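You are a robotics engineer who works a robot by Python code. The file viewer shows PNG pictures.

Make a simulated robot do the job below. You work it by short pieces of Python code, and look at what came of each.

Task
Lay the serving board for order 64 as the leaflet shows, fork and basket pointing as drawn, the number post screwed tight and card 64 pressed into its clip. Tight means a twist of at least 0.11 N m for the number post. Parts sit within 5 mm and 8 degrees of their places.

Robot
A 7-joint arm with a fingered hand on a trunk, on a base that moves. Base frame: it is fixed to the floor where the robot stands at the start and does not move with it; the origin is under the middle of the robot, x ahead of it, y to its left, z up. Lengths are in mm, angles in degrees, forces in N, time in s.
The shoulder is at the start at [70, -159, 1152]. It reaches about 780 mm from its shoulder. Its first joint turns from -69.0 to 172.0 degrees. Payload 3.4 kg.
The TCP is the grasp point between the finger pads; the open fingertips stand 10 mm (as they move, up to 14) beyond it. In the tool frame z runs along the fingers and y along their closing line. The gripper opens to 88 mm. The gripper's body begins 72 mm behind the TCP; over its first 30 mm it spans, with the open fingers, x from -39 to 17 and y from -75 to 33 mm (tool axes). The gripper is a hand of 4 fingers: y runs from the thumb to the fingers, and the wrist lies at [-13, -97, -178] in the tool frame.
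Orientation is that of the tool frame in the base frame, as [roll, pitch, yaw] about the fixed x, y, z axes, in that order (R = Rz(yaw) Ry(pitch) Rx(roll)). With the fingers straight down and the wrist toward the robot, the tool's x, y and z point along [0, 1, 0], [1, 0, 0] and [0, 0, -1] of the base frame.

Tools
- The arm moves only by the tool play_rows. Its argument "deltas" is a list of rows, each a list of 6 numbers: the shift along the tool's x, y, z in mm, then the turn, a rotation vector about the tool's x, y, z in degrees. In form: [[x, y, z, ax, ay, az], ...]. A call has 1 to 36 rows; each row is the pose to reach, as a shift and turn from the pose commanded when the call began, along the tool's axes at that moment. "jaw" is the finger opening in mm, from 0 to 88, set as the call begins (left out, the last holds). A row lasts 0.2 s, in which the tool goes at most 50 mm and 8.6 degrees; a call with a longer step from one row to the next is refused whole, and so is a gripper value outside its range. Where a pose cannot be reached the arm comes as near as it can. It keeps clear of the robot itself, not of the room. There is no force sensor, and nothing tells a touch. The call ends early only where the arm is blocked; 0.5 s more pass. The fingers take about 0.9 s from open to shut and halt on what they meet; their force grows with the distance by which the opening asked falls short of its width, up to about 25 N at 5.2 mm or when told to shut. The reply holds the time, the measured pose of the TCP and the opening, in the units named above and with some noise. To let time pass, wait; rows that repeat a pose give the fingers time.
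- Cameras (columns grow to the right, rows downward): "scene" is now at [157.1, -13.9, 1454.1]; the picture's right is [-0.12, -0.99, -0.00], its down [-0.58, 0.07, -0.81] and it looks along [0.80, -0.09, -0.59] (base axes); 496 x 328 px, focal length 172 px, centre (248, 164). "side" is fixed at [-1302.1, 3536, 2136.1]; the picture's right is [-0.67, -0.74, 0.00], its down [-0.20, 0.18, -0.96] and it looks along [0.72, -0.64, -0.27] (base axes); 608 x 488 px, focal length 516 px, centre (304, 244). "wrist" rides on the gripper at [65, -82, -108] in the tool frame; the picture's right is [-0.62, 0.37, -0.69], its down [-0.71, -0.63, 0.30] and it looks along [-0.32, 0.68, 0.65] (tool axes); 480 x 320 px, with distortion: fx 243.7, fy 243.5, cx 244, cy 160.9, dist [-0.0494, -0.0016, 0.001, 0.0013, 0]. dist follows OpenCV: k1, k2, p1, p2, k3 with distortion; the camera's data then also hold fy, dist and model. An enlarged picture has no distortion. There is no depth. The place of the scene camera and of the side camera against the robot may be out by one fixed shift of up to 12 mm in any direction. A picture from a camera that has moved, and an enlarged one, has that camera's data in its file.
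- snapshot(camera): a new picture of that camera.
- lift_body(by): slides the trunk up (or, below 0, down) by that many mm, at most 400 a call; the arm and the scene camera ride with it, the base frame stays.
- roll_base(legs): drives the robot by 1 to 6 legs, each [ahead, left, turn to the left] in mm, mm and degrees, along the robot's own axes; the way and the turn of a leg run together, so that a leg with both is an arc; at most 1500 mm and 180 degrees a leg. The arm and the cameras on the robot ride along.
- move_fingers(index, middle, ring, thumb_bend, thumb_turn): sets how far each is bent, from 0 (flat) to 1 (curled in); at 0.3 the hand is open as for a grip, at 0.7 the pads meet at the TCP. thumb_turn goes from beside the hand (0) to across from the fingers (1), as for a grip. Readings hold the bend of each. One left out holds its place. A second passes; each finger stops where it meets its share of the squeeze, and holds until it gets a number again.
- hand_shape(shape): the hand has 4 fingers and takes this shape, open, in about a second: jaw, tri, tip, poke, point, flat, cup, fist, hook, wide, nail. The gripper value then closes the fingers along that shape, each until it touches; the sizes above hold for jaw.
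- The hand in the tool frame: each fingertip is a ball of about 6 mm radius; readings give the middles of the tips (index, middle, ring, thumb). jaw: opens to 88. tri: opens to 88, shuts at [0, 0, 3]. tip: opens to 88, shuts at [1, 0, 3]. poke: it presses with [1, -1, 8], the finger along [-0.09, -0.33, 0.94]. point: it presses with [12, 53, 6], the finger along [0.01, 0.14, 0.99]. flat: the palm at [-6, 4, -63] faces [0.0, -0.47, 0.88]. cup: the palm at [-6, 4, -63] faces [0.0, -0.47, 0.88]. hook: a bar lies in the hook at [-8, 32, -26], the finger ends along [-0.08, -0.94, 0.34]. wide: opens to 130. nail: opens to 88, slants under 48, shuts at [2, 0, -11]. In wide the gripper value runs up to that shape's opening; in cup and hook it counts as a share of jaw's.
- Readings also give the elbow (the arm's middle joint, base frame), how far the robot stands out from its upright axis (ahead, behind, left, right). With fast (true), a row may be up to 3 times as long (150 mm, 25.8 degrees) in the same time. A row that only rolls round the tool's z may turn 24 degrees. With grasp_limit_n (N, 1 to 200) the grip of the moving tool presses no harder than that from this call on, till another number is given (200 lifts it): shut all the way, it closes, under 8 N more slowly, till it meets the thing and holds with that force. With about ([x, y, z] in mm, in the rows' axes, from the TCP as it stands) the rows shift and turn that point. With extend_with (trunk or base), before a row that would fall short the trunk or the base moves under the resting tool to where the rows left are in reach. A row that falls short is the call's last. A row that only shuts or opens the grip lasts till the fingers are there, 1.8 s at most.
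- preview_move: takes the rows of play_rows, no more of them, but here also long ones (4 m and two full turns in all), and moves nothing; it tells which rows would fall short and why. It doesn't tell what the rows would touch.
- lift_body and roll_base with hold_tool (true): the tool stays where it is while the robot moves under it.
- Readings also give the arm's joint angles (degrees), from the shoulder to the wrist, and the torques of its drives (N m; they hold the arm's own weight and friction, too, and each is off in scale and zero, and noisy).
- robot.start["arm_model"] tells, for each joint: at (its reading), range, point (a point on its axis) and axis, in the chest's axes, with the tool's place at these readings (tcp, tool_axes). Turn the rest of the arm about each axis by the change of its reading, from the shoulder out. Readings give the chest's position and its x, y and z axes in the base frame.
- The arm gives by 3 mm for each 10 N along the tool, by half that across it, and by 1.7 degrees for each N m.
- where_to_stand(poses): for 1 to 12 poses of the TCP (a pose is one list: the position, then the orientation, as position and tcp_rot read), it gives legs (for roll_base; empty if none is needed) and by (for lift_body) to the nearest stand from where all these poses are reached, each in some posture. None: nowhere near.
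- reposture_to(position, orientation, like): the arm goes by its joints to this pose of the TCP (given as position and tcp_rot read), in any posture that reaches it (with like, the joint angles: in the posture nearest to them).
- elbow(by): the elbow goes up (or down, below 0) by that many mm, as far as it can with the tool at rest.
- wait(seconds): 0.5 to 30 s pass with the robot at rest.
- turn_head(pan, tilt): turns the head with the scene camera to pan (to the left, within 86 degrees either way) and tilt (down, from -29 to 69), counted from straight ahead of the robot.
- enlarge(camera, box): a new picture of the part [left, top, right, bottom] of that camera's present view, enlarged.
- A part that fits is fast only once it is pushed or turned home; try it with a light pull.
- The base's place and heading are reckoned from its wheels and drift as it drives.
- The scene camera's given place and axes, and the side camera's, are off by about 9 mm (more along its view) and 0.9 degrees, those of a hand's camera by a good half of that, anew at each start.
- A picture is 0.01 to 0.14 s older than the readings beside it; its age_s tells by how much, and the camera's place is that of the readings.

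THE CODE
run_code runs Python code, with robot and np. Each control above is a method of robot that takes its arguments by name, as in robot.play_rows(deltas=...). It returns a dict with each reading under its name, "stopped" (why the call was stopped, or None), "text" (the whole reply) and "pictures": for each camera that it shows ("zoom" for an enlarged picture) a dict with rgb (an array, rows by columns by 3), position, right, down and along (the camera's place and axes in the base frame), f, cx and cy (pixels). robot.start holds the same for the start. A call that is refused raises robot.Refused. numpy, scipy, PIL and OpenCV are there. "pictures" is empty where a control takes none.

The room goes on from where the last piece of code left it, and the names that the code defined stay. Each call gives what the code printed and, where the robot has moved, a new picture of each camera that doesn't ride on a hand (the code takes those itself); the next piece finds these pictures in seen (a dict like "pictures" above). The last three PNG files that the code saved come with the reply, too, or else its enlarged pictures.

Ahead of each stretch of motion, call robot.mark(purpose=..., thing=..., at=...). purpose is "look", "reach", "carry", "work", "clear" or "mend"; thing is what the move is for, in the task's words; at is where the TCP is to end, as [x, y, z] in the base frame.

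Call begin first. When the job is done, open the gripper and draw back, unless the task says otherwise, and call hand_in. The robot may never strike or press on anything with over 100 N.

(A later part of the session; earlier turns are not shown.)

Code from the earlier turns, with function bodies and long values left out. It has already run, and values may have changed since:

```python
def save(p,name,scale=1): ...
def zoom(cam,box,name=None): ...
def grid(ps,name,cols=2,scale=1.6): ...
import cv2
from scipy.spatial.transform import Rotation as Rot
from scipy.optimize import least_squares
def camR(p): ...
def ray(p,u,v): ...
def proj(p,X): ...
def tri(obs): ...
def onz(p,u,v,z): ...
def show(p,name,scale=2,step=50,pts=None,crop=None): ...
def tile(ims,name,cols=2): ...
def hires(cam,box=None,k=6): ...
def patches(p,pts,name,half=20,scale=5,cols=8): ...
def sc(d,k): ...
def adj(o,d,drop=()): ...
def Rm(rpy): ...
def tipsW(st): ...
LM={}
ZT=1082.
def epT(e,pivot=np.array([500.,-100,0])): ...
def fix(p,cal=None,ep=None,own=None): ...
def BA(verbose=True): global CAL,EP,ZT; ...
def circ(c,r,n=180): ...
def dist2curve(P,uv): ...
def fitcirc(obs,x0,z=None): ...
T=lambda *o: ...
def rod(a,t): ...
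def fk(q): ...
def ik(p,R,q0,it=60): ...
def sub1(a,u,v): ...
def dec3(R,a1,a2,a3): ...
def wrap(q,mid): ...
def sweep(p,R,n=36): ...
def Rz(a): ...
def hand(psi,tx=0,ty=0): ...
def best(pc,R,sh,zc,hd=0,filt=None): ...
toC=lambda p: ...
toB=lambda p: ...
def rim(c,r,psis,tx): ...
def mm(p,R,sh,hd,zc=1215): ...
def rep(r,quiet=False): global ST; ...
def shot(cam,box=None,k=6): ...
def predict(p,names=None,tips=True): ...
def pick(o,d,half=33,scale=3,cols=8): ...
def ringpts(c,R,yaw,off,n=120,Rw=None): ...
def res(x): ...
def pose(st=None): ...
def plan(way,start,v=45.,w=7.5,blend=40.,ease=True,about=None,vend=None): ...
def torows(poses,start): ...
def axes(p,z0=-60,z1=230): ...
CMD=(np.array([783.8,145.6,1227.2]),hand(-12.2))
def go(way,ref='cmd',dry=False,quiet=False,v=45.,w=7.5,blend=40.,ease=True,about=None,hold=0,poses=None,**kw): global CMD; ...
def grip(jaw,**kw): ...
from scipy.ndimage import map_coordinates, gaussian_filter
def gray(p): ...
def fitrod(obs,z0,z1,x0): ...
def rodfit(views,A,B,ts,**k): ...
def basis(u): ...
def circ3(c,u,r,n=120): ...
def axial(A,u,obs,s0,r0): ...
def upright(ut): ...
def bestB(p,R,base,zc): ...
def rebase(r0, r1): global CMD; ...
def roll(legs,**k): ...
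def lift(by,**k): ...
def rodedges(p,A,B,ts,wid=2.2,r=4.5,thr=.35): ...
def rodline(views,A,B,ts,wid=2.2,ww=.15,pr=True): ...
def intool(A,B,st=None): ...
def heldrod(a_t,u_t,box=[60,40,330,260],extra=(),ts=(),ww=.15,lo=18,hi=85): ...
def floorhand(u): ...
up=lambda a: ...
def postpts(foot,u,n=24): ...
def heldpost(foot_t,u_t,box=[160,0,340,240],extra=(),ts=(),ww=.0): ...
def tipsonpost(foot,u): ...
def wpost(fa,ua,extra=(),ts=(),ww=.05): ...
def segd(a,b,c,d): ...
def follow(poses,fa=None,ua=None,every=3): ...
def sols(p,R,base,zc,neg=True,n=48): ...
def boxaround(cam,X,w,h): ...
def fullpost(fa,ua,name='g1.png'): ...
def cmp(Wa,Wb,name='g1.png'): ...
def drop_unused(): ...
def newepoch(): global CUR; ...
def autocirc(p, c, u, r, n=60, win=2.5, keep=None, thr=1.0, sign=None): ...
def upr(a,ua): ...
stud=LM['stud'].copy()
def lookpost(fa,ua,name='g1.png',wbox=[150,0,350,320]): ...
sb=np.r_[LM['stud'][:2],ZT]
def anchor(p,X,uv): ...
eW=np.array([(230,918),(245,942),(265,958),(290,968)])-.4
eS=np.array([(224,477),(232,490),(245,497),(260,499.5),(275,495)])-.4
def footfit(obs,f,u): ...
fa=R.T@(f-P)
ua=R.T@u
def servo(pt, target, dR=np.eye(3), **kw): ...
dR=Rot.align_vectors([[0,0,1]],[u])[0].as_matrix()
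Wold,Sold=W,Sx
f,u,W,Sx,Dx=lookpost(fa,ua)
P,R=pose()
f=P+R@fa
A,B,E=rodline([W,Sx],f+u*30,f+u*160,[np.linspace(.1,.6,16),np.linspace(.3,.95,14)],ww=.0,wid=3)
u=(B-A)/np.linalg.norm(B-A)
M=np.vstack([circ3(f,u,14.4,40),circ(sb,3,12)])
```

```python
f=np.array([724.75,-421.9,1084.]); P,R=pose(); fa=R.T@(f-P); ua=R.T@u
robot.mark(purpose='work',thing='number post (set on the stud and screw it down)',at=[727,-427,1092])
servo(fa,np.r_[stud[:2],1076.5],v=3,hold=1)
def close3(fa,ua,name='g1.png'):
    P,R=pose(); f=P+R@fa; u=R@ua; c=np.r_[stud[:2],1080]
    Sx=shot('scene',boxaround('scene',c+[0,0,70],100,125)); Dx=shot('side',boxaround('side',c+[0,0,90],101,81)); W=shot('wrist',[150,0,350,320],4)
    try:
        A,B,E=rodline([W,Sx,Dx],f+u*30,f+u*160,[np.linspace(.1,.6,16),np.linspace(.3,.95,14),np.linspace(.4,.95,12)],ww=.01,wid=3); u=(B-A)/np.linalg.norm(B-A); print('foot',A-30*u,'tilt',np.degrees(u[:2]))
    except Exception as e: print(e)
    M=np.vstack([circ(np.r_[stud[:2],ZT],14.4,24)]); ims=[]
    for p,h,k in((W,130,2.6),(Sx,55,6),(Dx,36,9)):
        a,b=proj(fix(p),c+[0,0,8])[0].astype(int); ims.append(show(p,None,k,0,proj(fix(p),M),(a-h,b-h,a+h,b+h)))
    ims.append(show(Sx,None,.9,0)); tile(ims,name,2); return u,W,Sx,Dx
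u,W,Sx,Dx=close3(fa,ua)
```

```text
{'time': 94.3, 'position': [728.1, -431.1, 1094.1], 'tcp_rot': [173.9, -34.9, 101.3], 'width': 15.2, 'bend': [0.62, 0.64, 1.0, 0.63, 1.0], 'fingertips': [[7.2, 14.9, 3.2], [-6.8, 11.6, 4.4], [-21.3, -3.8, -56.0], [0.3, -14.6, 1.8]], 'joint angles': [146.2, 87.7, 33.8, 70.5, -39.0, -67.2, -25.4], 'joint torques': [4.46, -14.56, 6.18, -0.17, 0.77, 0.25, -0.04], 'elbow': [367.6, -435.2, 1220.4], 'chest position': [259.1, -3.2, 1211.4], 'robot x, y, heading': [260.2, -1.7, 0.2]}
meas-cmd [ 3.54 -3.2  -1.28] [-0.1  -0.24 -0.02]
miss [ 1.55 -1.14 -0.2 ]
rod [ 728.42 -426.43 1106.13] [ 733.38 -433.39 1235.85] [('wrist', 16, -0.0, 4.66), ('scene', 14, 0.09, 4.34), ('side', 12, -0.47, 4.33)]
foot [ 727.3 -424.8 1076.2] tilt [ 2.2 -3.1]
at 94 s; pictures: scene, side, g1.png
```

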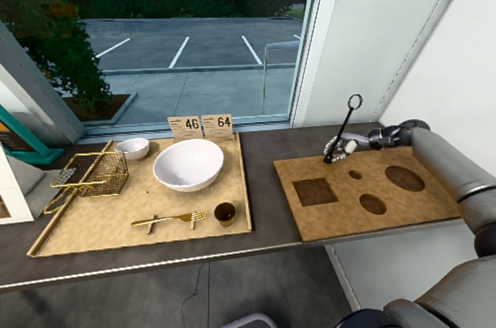

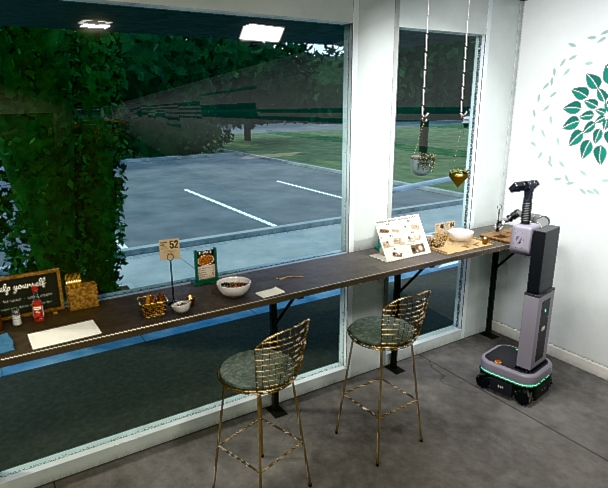

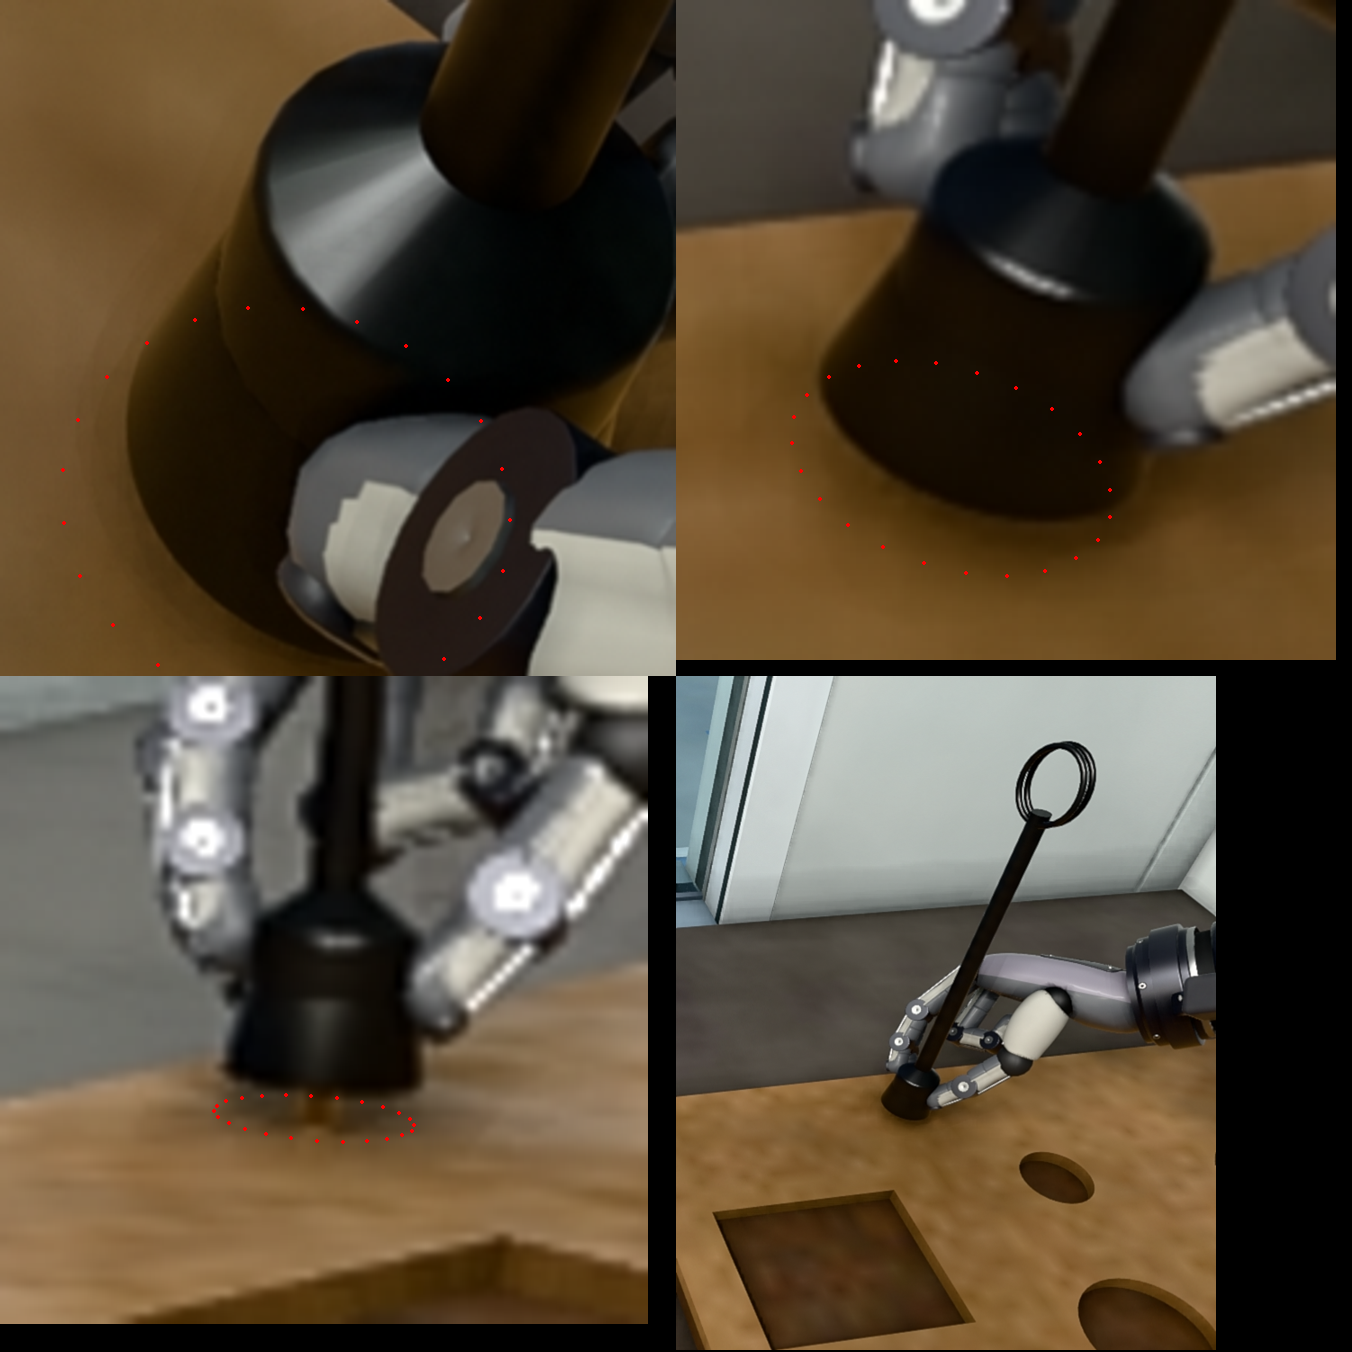

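```python
Wprev=W; dR=Rot.align_vectors([[0,0,1]],[u])[0].as_matrix()
servo(fa,np.r_[stud[:2],1073.8]+[.6,-.4,0],dR,v=3,w=2,hold=1)
P,R=pose(); ua=R.T@[0,0,1]
u,W,Sx,Dx=close3(fa,ua); cmp(Wprev,W,'g2.png')
```

```text
{'time': 95.6, 'position': [726.7, -429.8, 1091.3], 'tcp_rot': [172.1, -31.8, 102.1], 'width': 15.9, 'bend': [0.61, 0.64, 1.0, 0.63, 1.0], 'fingertips': [[7.2, 14.9, 3.2], [-7.0, 12.9, 3.4], [-21.3, -3.8, -56.0], [-0.9, -14.6, 1.8]], 'joint angles': [148.5, 91.7, 35.8, 74.9, -46.2, -65.9, -23.6], 'joint torques': [4.7, -14.86, 6.58, 0.8, 1.01, 0.0, 0.05], 'elbow': [357.8, -438.4, 1204.1], 'chest position': [260.4, -3.0, 1211.6], 'robot x, y, heading': [260.2, -1.7, 0.2]}
meas-cmd [ 3.78 -3.61 -2.02] [ 0.24 -0.16 -0.2 ]
miss [ 0.24 -0.3  -0.7 ]
rod [ 726.51 -423.74 1103.1 ] [ 727.05 -423.9  1233.1 ] [('wrist', 16, -0.01, 4.64), ('scene', 14, 0.01, 4.32), ('side', 12, -0.11, 4.16)]
foot [ 726.4 -423.7 1073.1] tilt [ 0.2 -0.1]
at 96 s; pictures: scene, side, g1.png, g2.png
```

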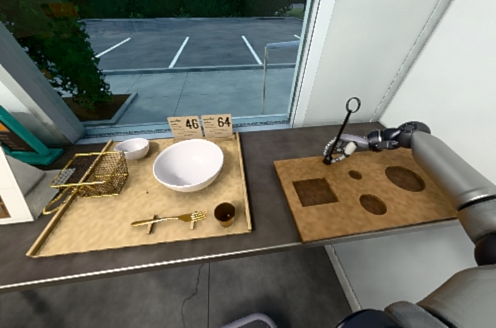

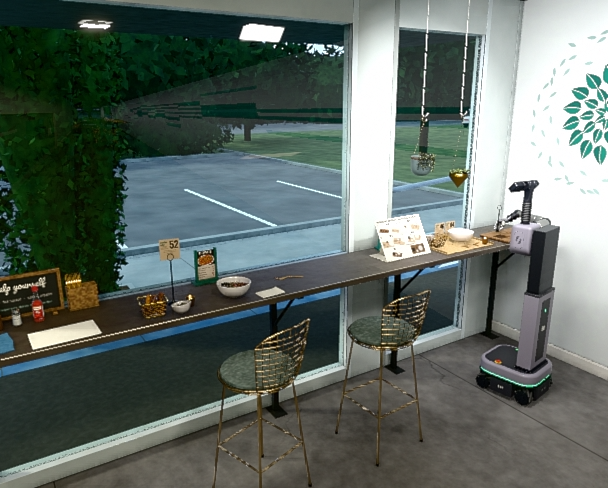

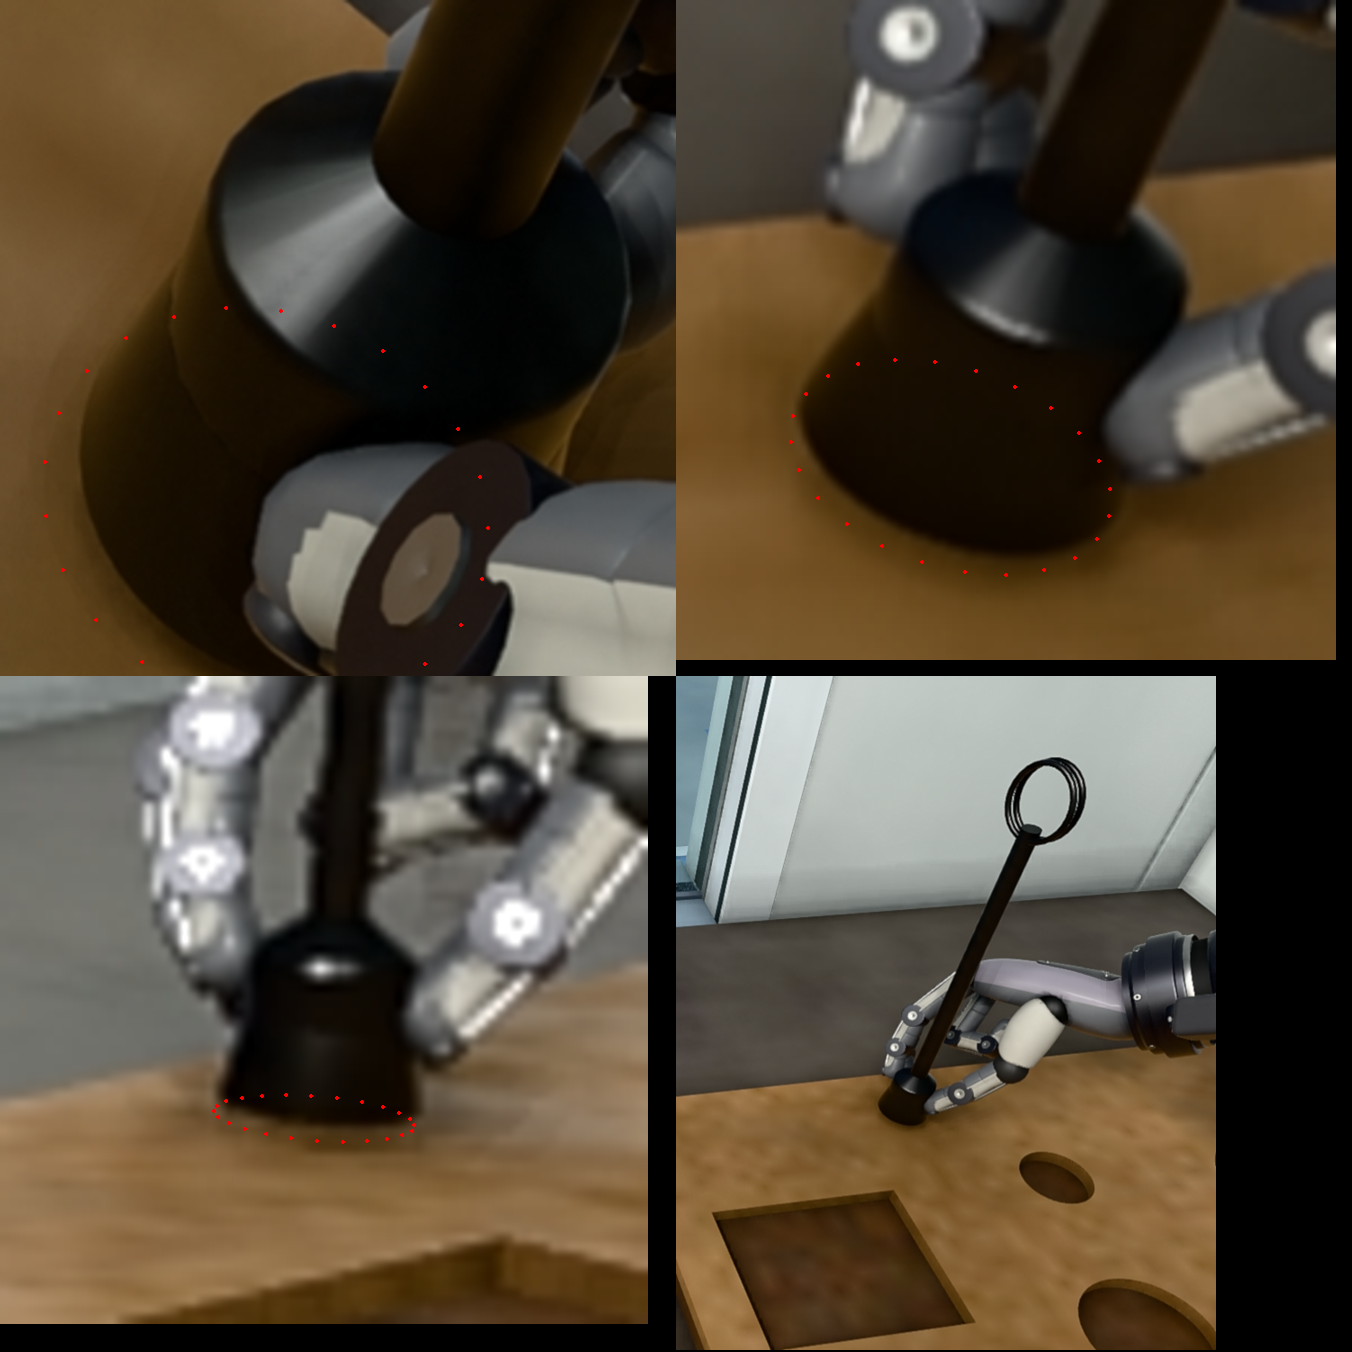

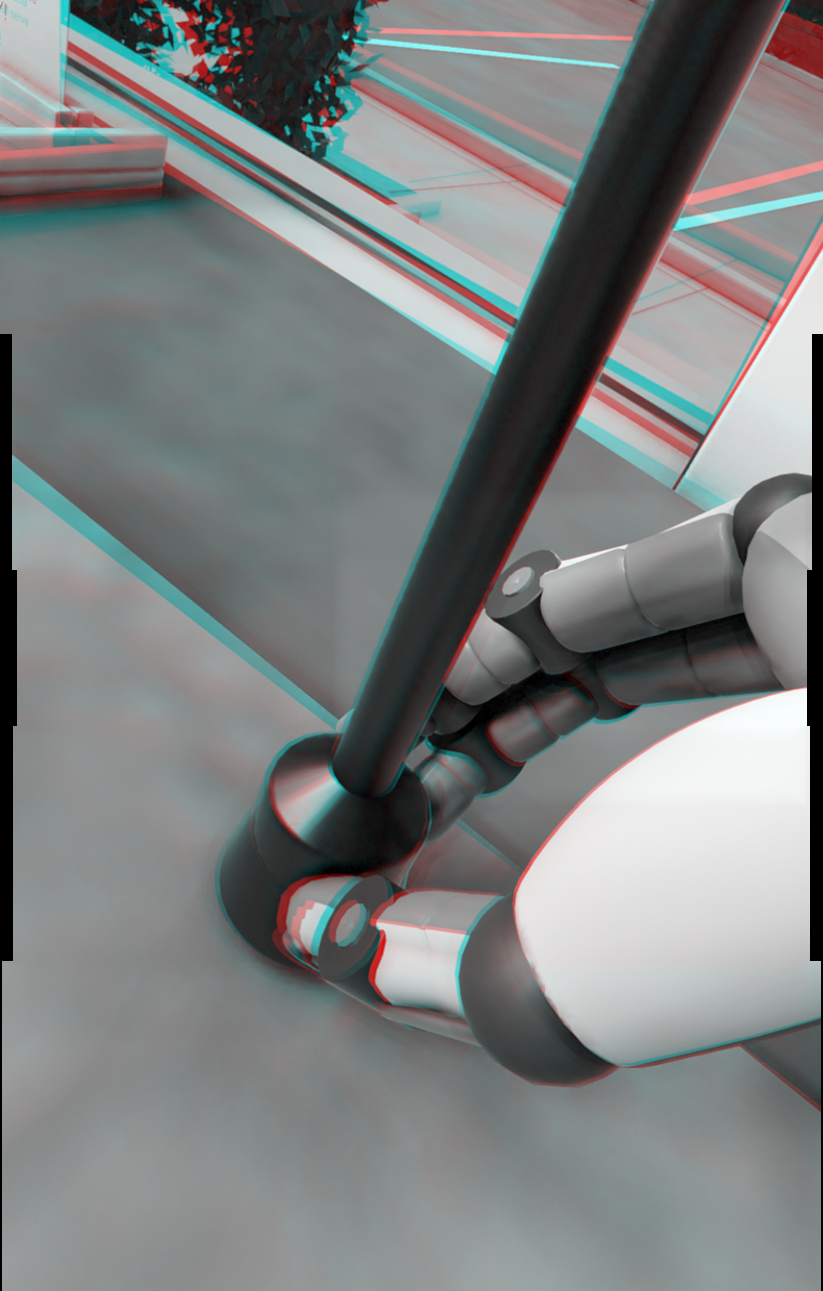

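```python
def turnposes(deg,shift=(0,0,0),pt=None,step=11.):
    pt=fa if pt is None else pt; n=int(np.ceil(abs(deg)/step))+1; sp=np.ones(n); sp[0]=sp[-1]=.5; t=np.cumsum(sp)/sp.sum(); c=CMD[0]+CMD[1]@pt
    return [(c+np.array(shift)*k-Rz(deg*k)@CMD[1]@pt,Rz(deg*k)@CMD[1]) for k in t]
def ringyaw(Sx,z=None):
    q=fix(Sx); g=gray(Sx); best_=[]
    for dz in np.arange(-1,4.1,.5):
      for dx in(-1,0,1):
        for dy in(-1,0,1):
          c=np.array([stud[0]+dx,stud[1]+dy,ZT+203.6+dz])
          for a in np.arange(-90,90,3):
            uv=proj(q,np.vstack([ringpts(c,18.4,a,o,36) for o in(-2.4,2.4)])); best_.append((map_coordinates(g,[uv[:,1],uv[:,0]],order=1,mode='nearest').mean(),a,*c))
    b=min(best_)
    from scipy.optimize import minimize
    def fn(x): uv=proj(q,np.vstack([ringpts(x[1:],18.4,x[0],o,72) for o in(-2.4,2.4)])); return map_coordinates(g,[uv[:,1],uv[:,0]],order=1,mode='nearest').mean()+3*((x[1:3]-stud[:2])@np.array([.57,-.82]))**2
    s=minimize(fn,b[1:],method='Powell'); return s.x,round(s.fun,1)
print('ring',ringyaw(Sx))
P,R=pose(); F0=P+R@fa; Wprev=W
ps=turnposes(-66,(1,-.6,-1.8),step=8); go(None,poses=ps,dry=True); go(None,poses=ps,grasp_limit_n=13)
P,R=pose(); print('foot point moved',P+R@fa-F0)
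u,W,Sx,Dx=close3(fa,ua); cmp(Wprev,W,'g2.png'); print('ring',ringyaw(Sx))
```

```text
ring (array([  86.7,  725.6, -421.9, 1276.9]), np.float64(21.3))
10 rows; every row is in reach
fingertips at the last pose, as now bent (base frame): [[734.0, -435.0, 1093.0], [724.0, -440.0, 1086.0], [676.0, -444.0, 1125.0], [713.0, -415.0, 1087.0]]
{'time': 98.1, 'position': [719.0, -427.2, 1091.5], 'tcp_rot': [172.2, -31.8, 36.0], 'width': 13.7, 'bend': [0.61, 0.64, 1.0, 0.64, 1.0], 'fingertips': [[6.9, 15.4, 3.8], [-7.5, 12.0, 4.0], [-21.3, -3.8, -56.0], [-0.2, -12.7, 2.2]], 'joint angles': [136.8, 110.4, 55.4, 121.4, -132.7, -65.9, 84.9], 'joint torques': [2.49, -11.19, 5.64, 2.18, 0.07, 0.56, 0.11], 'elbow': [292.3, -428.3, 1144.5], 'chest position': [259.3, -3.2, 1212.1], 'robot x, y, heading': [260.2, -1.7, 0.2]}
meas-cmd [ 1.95 -4.17 -0.02] [ 0.02 -0.23 -0.25]
foot point moved [-0.8 -1.3  0.2]
rod [ 698.48 -392.8  1103.36] [ 731.29 -428.46 1233.29] [('wrist', 16, -0.32, 3.67), ('scene', 14, 0.27, 4.33), ('side', 12, 2.17, 4.13)]
foot [ 691.4 -385.1 1075.3] tilt [ 13.6 -14.7]
ring (array([  32.9,  725.5, -421.7, 1274.3]), np.float64(23.9))
at 98 s; pictures: scene, side, g1.png, g2.png
```

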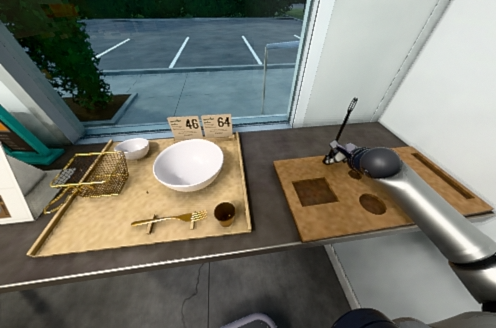

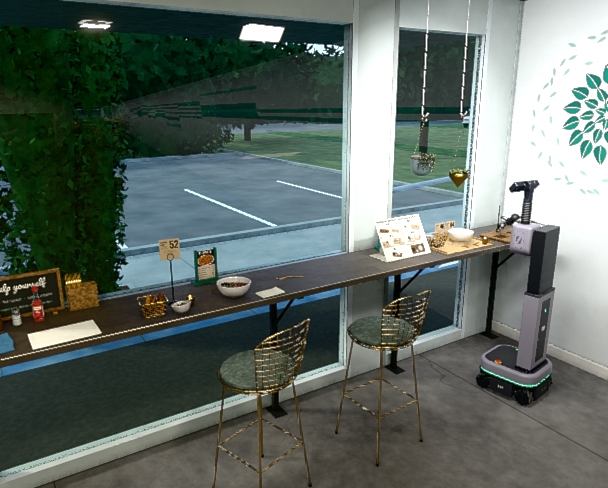

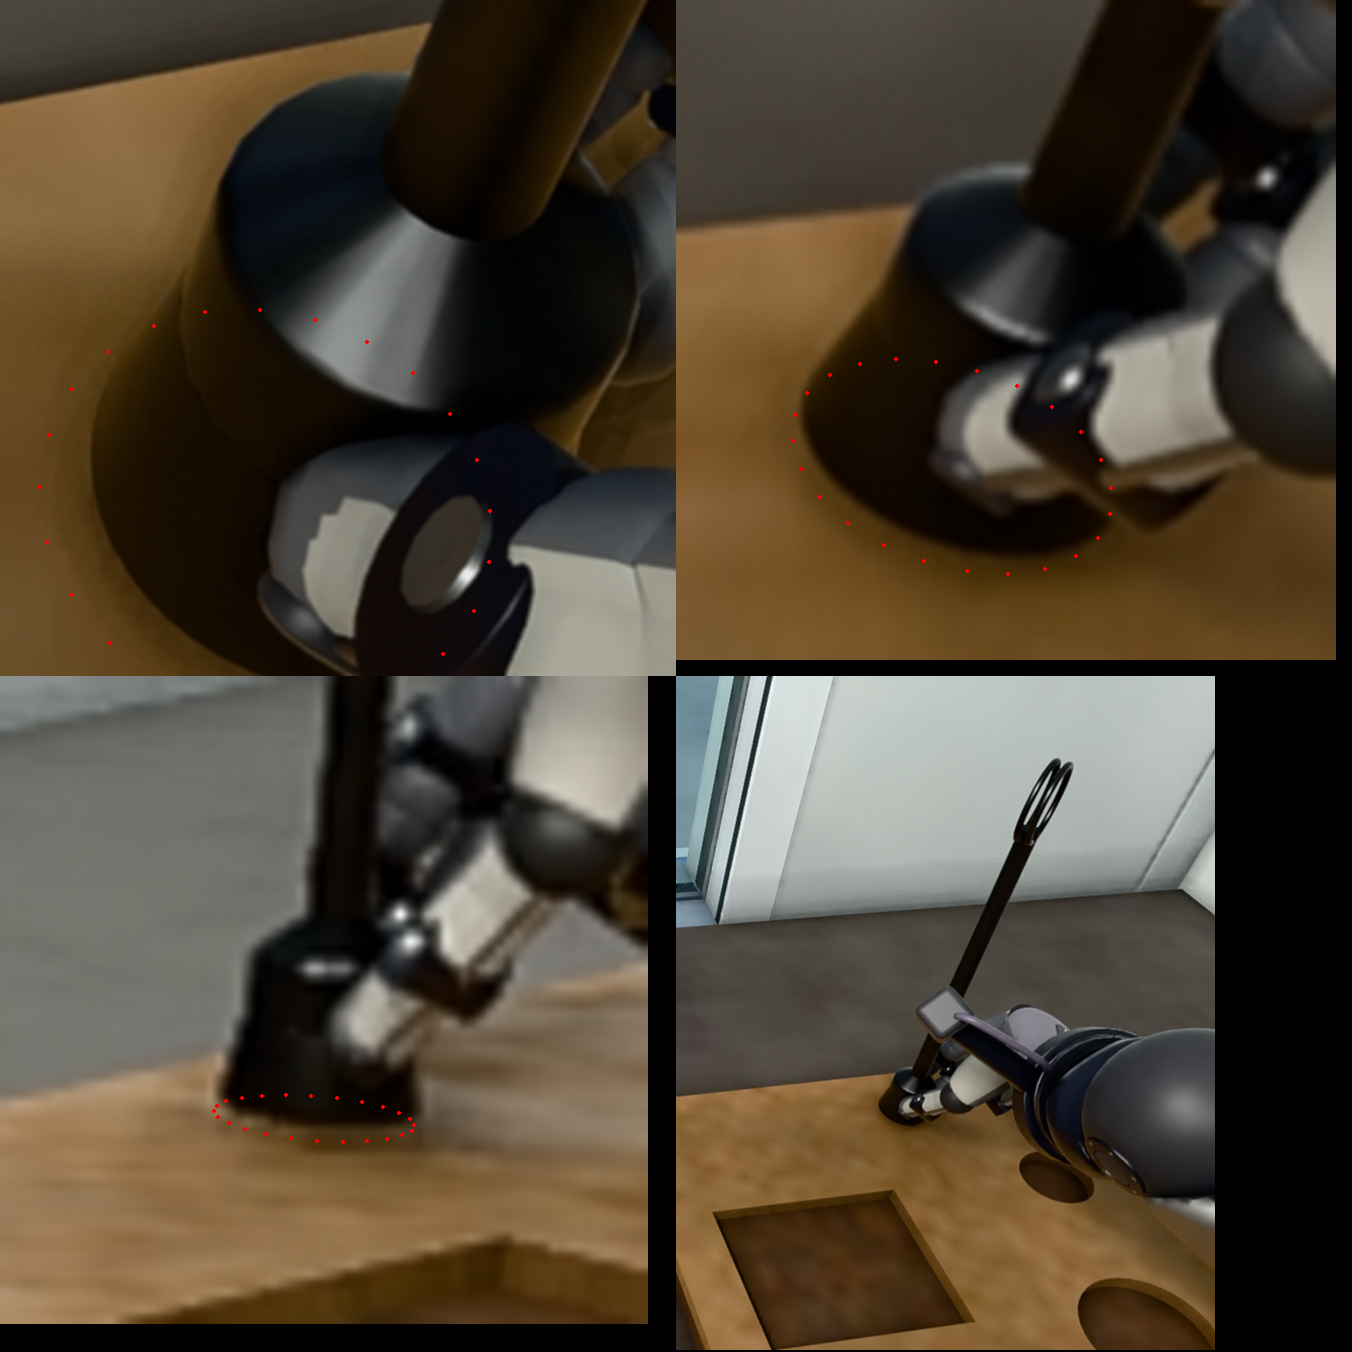

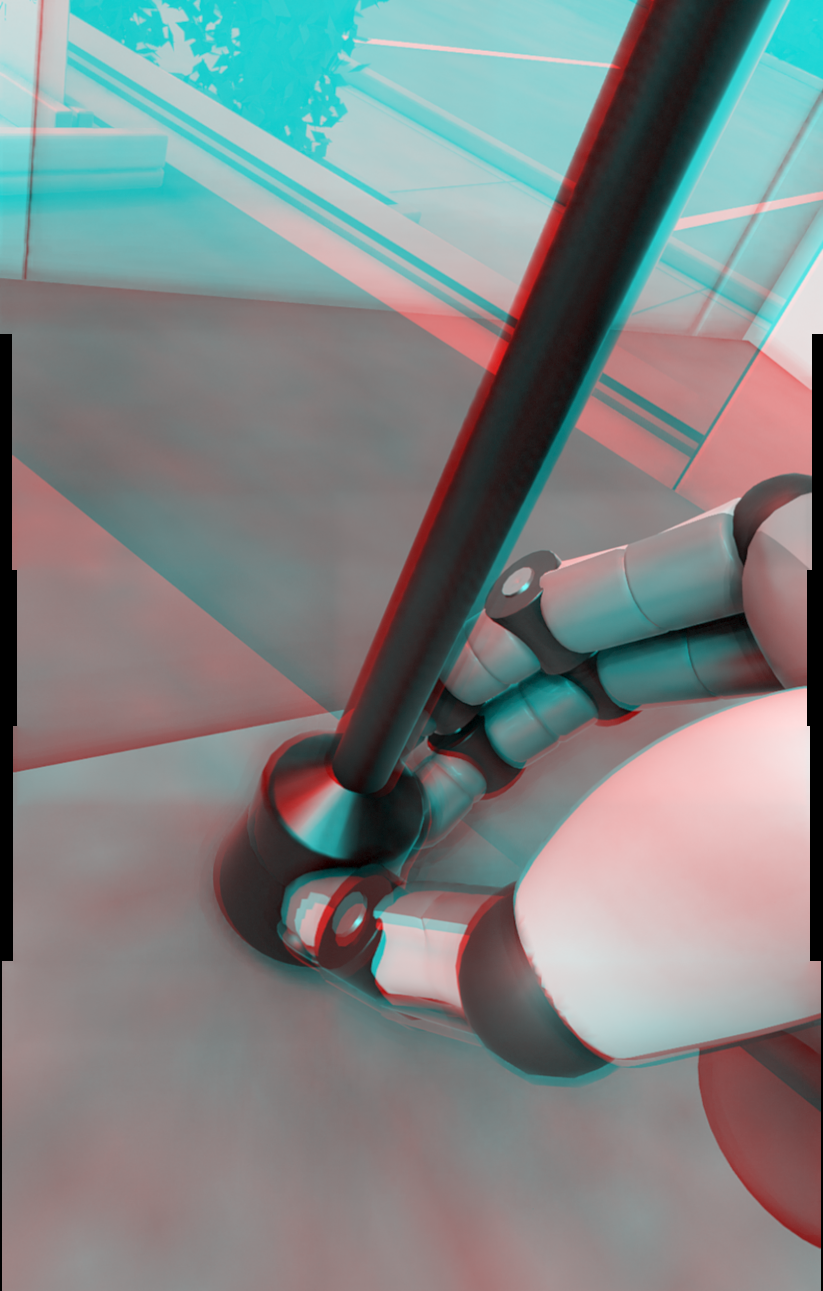

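```python
P,R=pose(); Wprev=W
ps=turnposes(-72,(1.4,.6,-1.0),step=8); r=go(None,poses=ps,dry=True)
if 'every row' in r['text']:
    go(None,poses=ps); P,R=pose(); print('foot point moved',P+R@fa-F0)
    u,W,Sx,Dx=close3(fa,ua); cmp(Wprev,W,'g2.png'); print('ring',ringyaw(Sx))
```

```text
10 rows; every row is in reach
fingertips at the last pose, as now bent (base frame): [[719.0, -434.0, 1091.0], [711.0, -424.0, 1083.0], [692.0, -381.0, 1124.0], [732.0, -408.0, 1086.0]]
{'time': 100.6, 'position': [719.3, -418.8, 1090.5], 'tcp_rot': [172.5, -31.9, -36.2], 'width': 14.6, 'bend': [0.61, 0.63, 1.0, 0.64, 1.0], 'fingertips': [[7.4, 16.1, 3.9], [-7.0, 13.4, 4.5], [-21.3, -3.8, -56.0], [-0.2, -12.7, 2.2]], 'joint angles': [125.8, 63.3, 47.8, 104.1, -117.3, -112.7, 169.4], 'joint torques': [6.12, -8.78, 6.6, -0.02, -0.09, 0.82, -0.09], 'elbow': [460.8, -399.5, 1279.2], 'chest position': [257.7, -2.4, 1212.3], 'robot x, y, heading': [260.2, -1.7, 0.2]}
meas-cmd [-0.28 -4.74 -0.02] [-0.07 -0.32 -0.29]
foot point moved [-1.7 -1.3 -0.8]
rod [ 728.47 -417.89 1102.35] [ 725.06 -422.4  1232.32] [('wrist', 16, 0.02, 4.34), ('scene', 5, -0.05, 4.32), ('side', 4, -0.2, 4.33)]
foot [ 729.3 -416.8 1072.4] tilt [-1.5 -2. ]
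ring (array([ -24.9,  725.5, -422. , 1276.3]), np.float64(46.7))
at 101 s; pictures: scene, side, g1.png, g2.png
```

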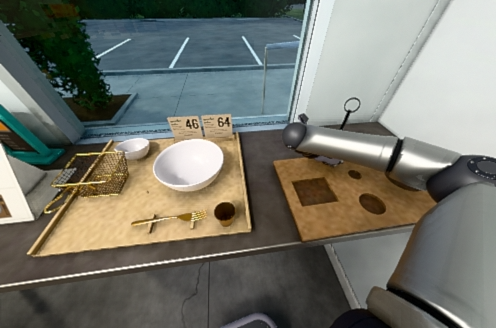

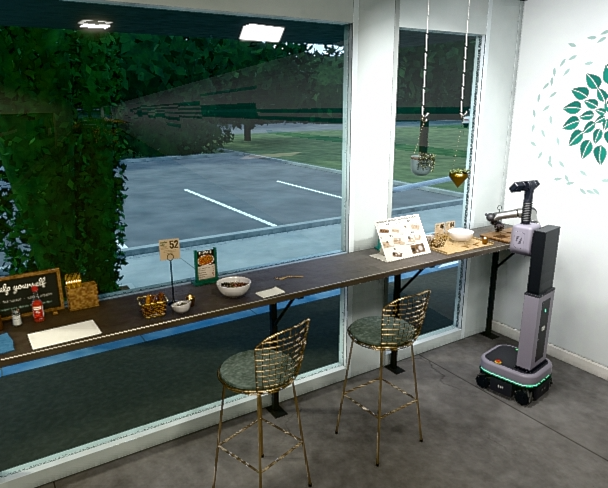

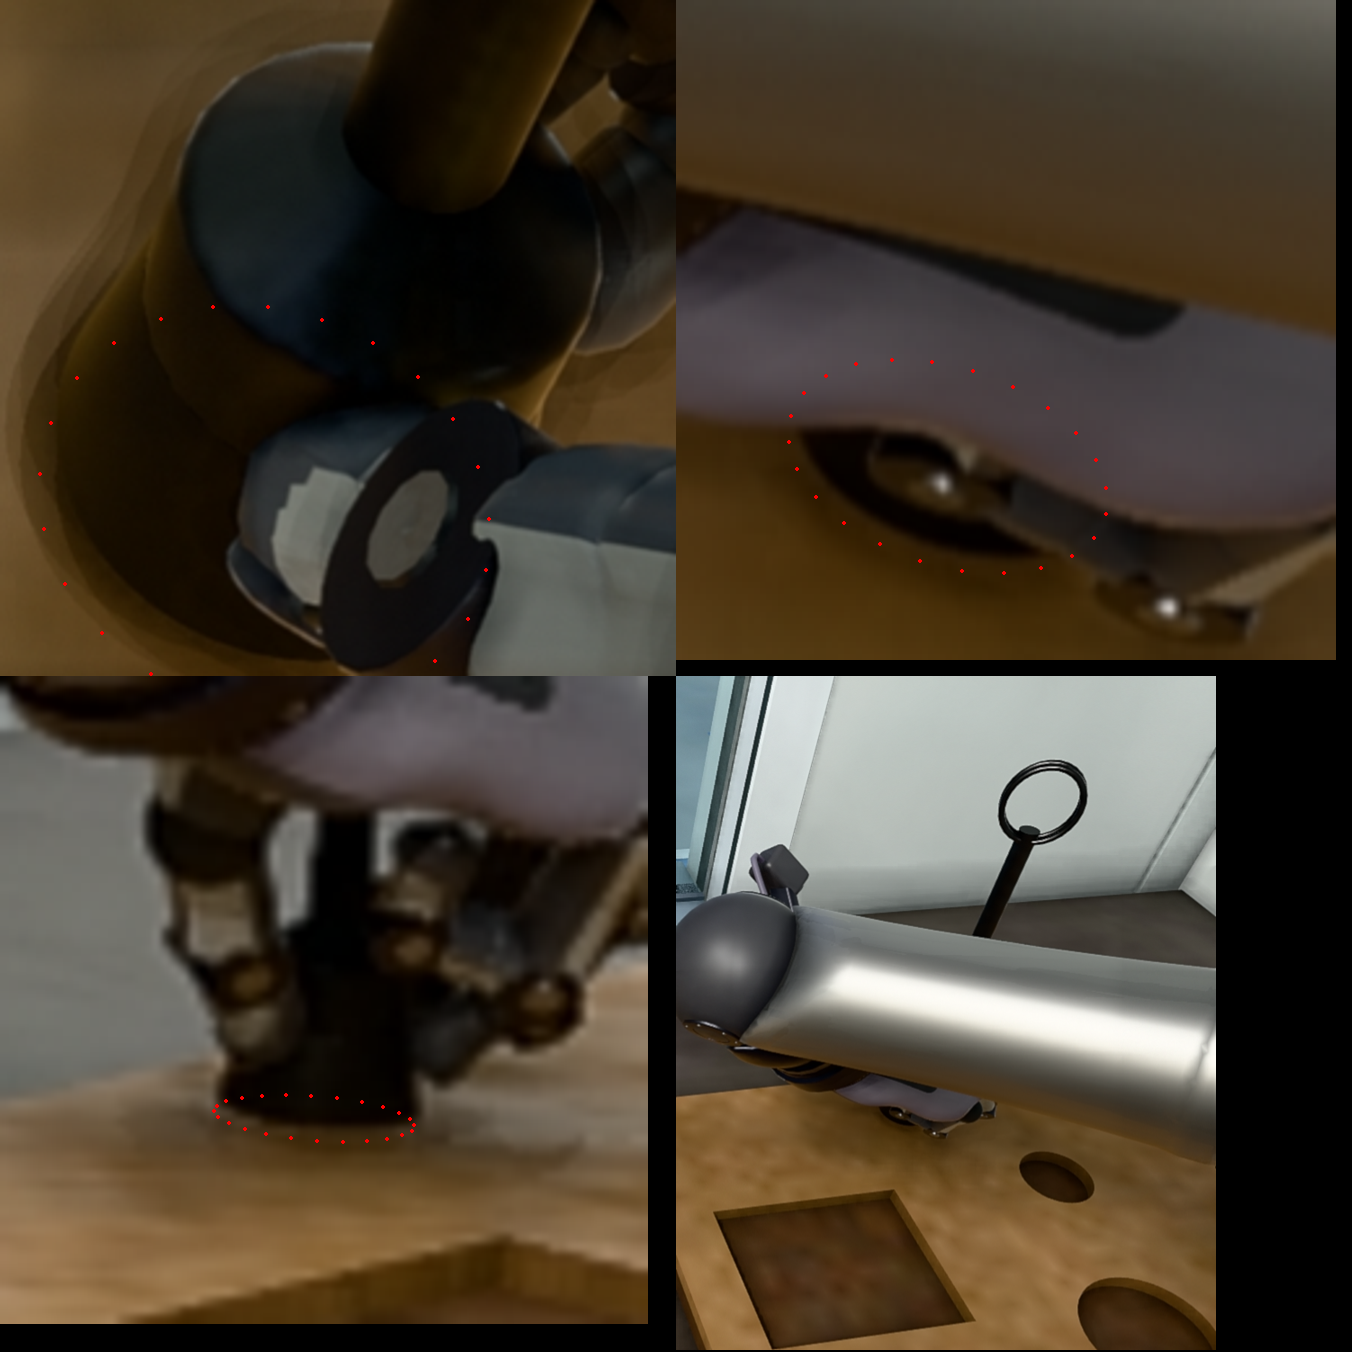

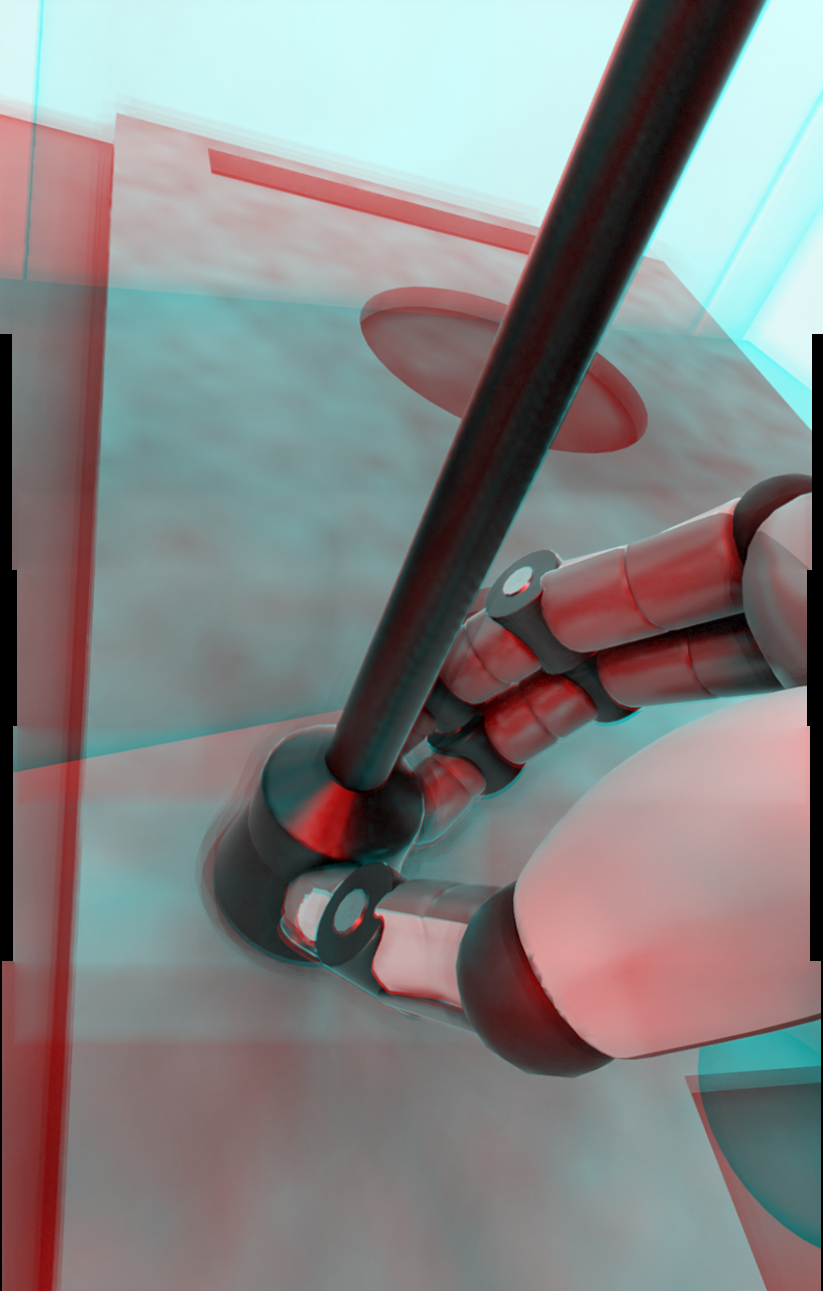

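```python
def boardanchor(Sx):
    # shift a scene picture so that its board corners match the map (template-free: local corner refinement)
    Sx.pop('own',None); g=Sx['rgb'][...,0].astype(np.float32); es=[]
    for n in('rBL','rBR'):
        uv=proj(fix(Sx),LM[n]); H,W_=g.shape
        if not(12<uv[0,0]<W_-12 and 12<uv[0,1]<H-12): continue
        c=cv2.cornerSubPix(cv2.GaussianBlur(g,(0,0),.8),uv.astype(np.float32).reshape(1,1,2).copy(),(7,7),(1,1),(3,50,.01))[0,0]
        if np.linalg.norm(c-uv[0])<6: o_,d=ray(fix(Sx),*c); es.append((LM[n]-o_)-d*((LM[n]-o_)@d))
    if es: Sx['own']=np.r_[np.mean(es,0),0,0,0]
    return es
def rodtop(Sx):
    q=fix(Sx); uv=proj(q,[stud[0],stud[1],ZT+191])[0]; return uv
ua2=np.array([np.cos(np.radians(55)),0,-np.sin(np.radians(55))]); fa2=np.array([0,0,2.6])-15*ua2
SA=np.array([725.3,-423.3]); OFFA=lambda a:np.array([np.interp(a,[-36,36,102,125],v) for v in([-.3,2,3.8,4.2],[-4,-3.8,-3.4,-3.4],[0,-.5,-1.8,-2])])
def arc(a0,a1,z0,z1=None,step=11.,first=None):
    z1=z0 if z1 is None else z1; n=int(np.ceil(abs(a1-a0)/step))+1; sp=np.ones(n); sp[0]=sp[-1]=.5; t=np.cumsum(sp)/sp.sum(); out=[]
    R0_=upr(a0,ua2); dR0=Rot.from_matrix(R0_.T@CMD[1]).as_rotvec(); d0=CMD[0]+CMD[1]@fa2-(np.r_[SA,z0]-OFFA(a0))
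    for k in t:
        a=a0+(a1-a0)*k; b=max(0,1-k*(3 if first is None else first)); R=upr(a,ua2)@Rot.from_rotvec(dR0*b).as_matrix(); out.append((np.r_[SA,z0+(z1-z0)*k]-OFFA(a)+d0*b-R@fa2,R))
    return out
ps=arc(-38,120,1073.2,step=8); r=go(None,poses=ps,dry=True); follow(ps,fa2,ua2,4)
print(np.round([np.degrees(Rot.from_matrix(a[1].T@b[1]).magnitude()) for a,b in zip([CMD]+ps,ps)],1))
```

```text
21 rows; every row is in reach
fingertips at the last pose, as now bent (base frame): [[735.0, -410.0, 1092.0], [738.0, -421.0, 1084.0], [746.0, -469.0, 1124.0], [713.0, -430.0, 1089.0]]
0 [ 127.   65.   47.  107. -120. -111.  167.] 0.0 elb [ 449. -405. 1278.] rod-forearm 144
4 [ 139.   91.   45.  122. -139.  -92.  134.] 0.1 elb [ 354. -440. 1210.] rod-forearm 150
8 [ 141.  109.   52.  119. -128.  -68.   88.] 0.0 elb [ 298. -431. 1146.] rod-forearm 150
12 [143. 108.  53. 102. -93. -59.  38.] 0.0 elb [ 303. -433. 1149.] rod-forearm 150
16 [147.  92.  38.  77. -51. -67. -11.] 0.1 elb [ 354. -440. 1208.] rod-forearm 150
20 [123.  66.  35.  47. -15. -88. -50.] 0.0 elb [ 448. -409. 1261.] rod-forearm 138
[4.1 8.3 8.3 8.3 8.3 8.3 8.3 8.  7.9 7.9 7.9 7.9 7.9 7.9 7.9 7.9 7.9 7.9 7.9 7.9 3.9]
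at 101 s; pictures: scene, side
```

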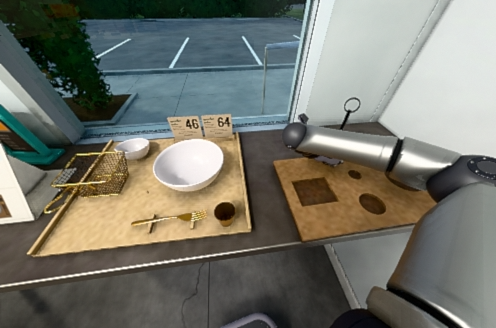

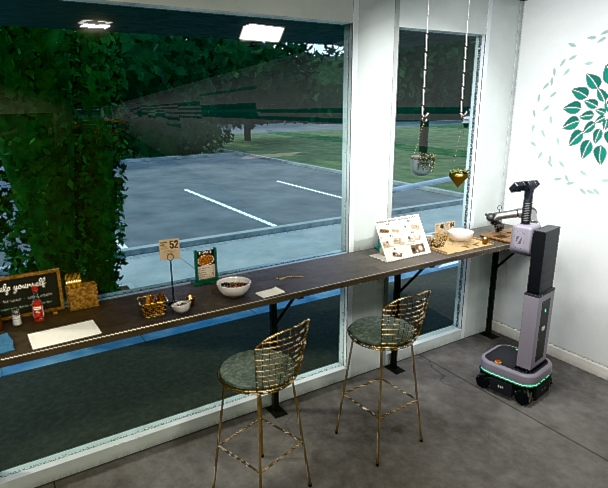

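```python
go(None,poses=[CMD,CMD]+ps,jaw=42)
P,R=pose(); print('foot point',P+R@fa2)
u,W,Sx,Dx=close3(fa2,ua2); print(boardanchor(Sx)); print('ring',ringyaw(Sx))
```

```text
{'time': 106.7, 'position': [724.6, -424.3, 1090.9], 'tcp_rot': [179.8, -35.2, 119.9], 'width': 42.6, 'bend': [0.51, 0.51, 0.95, 0.5, 1.0], 'fingertips': [[6.9, 26.5, 2.8], [-6.5, 27.7, 3.4], [-20.9, -5.7, -46.1], [0.5, -27.9, 2.0]], 'joint angles': [120.8, 67.1, 38.5, 45.9, -16.7, -88.7, -49.7], 'joint torques': [6.17, -8.73, 4.6, -1.68, 0.64, -0.1, -0.04], 'elbow': [450.7, -407.6, 1258.1], 'chest position': [260.7, -1.9, 1213.5], 'robot x, y, heading': [260.2, -1.7, 0.2]}
meas-cmd [ 2.67 -3.11 -1.39] [ 0.26 -0.04 -0.21]
foot point [ 723.9 -422.9 1073.8]
rod [ 725.72 -422.3  1103.78] [ 725.73 -422.33 1233.78] [('wrist', 16, 0.03, 4.62), ('scene', 14, 0.01, 4.31), ('side', 12, 0.22, 4.16)]
foot [ 725.7 -422.3 1073.8] tilt [ 0. -0.]
[array([-0.1,  0. , -0.1]), array([-0.2, -0.2, -0. ])]
ring (array([ -25.9,  725.2, -422.3, 1276.2]), np.float64(45.6))
at 107 s; pictures: scene, side, g1.png
```

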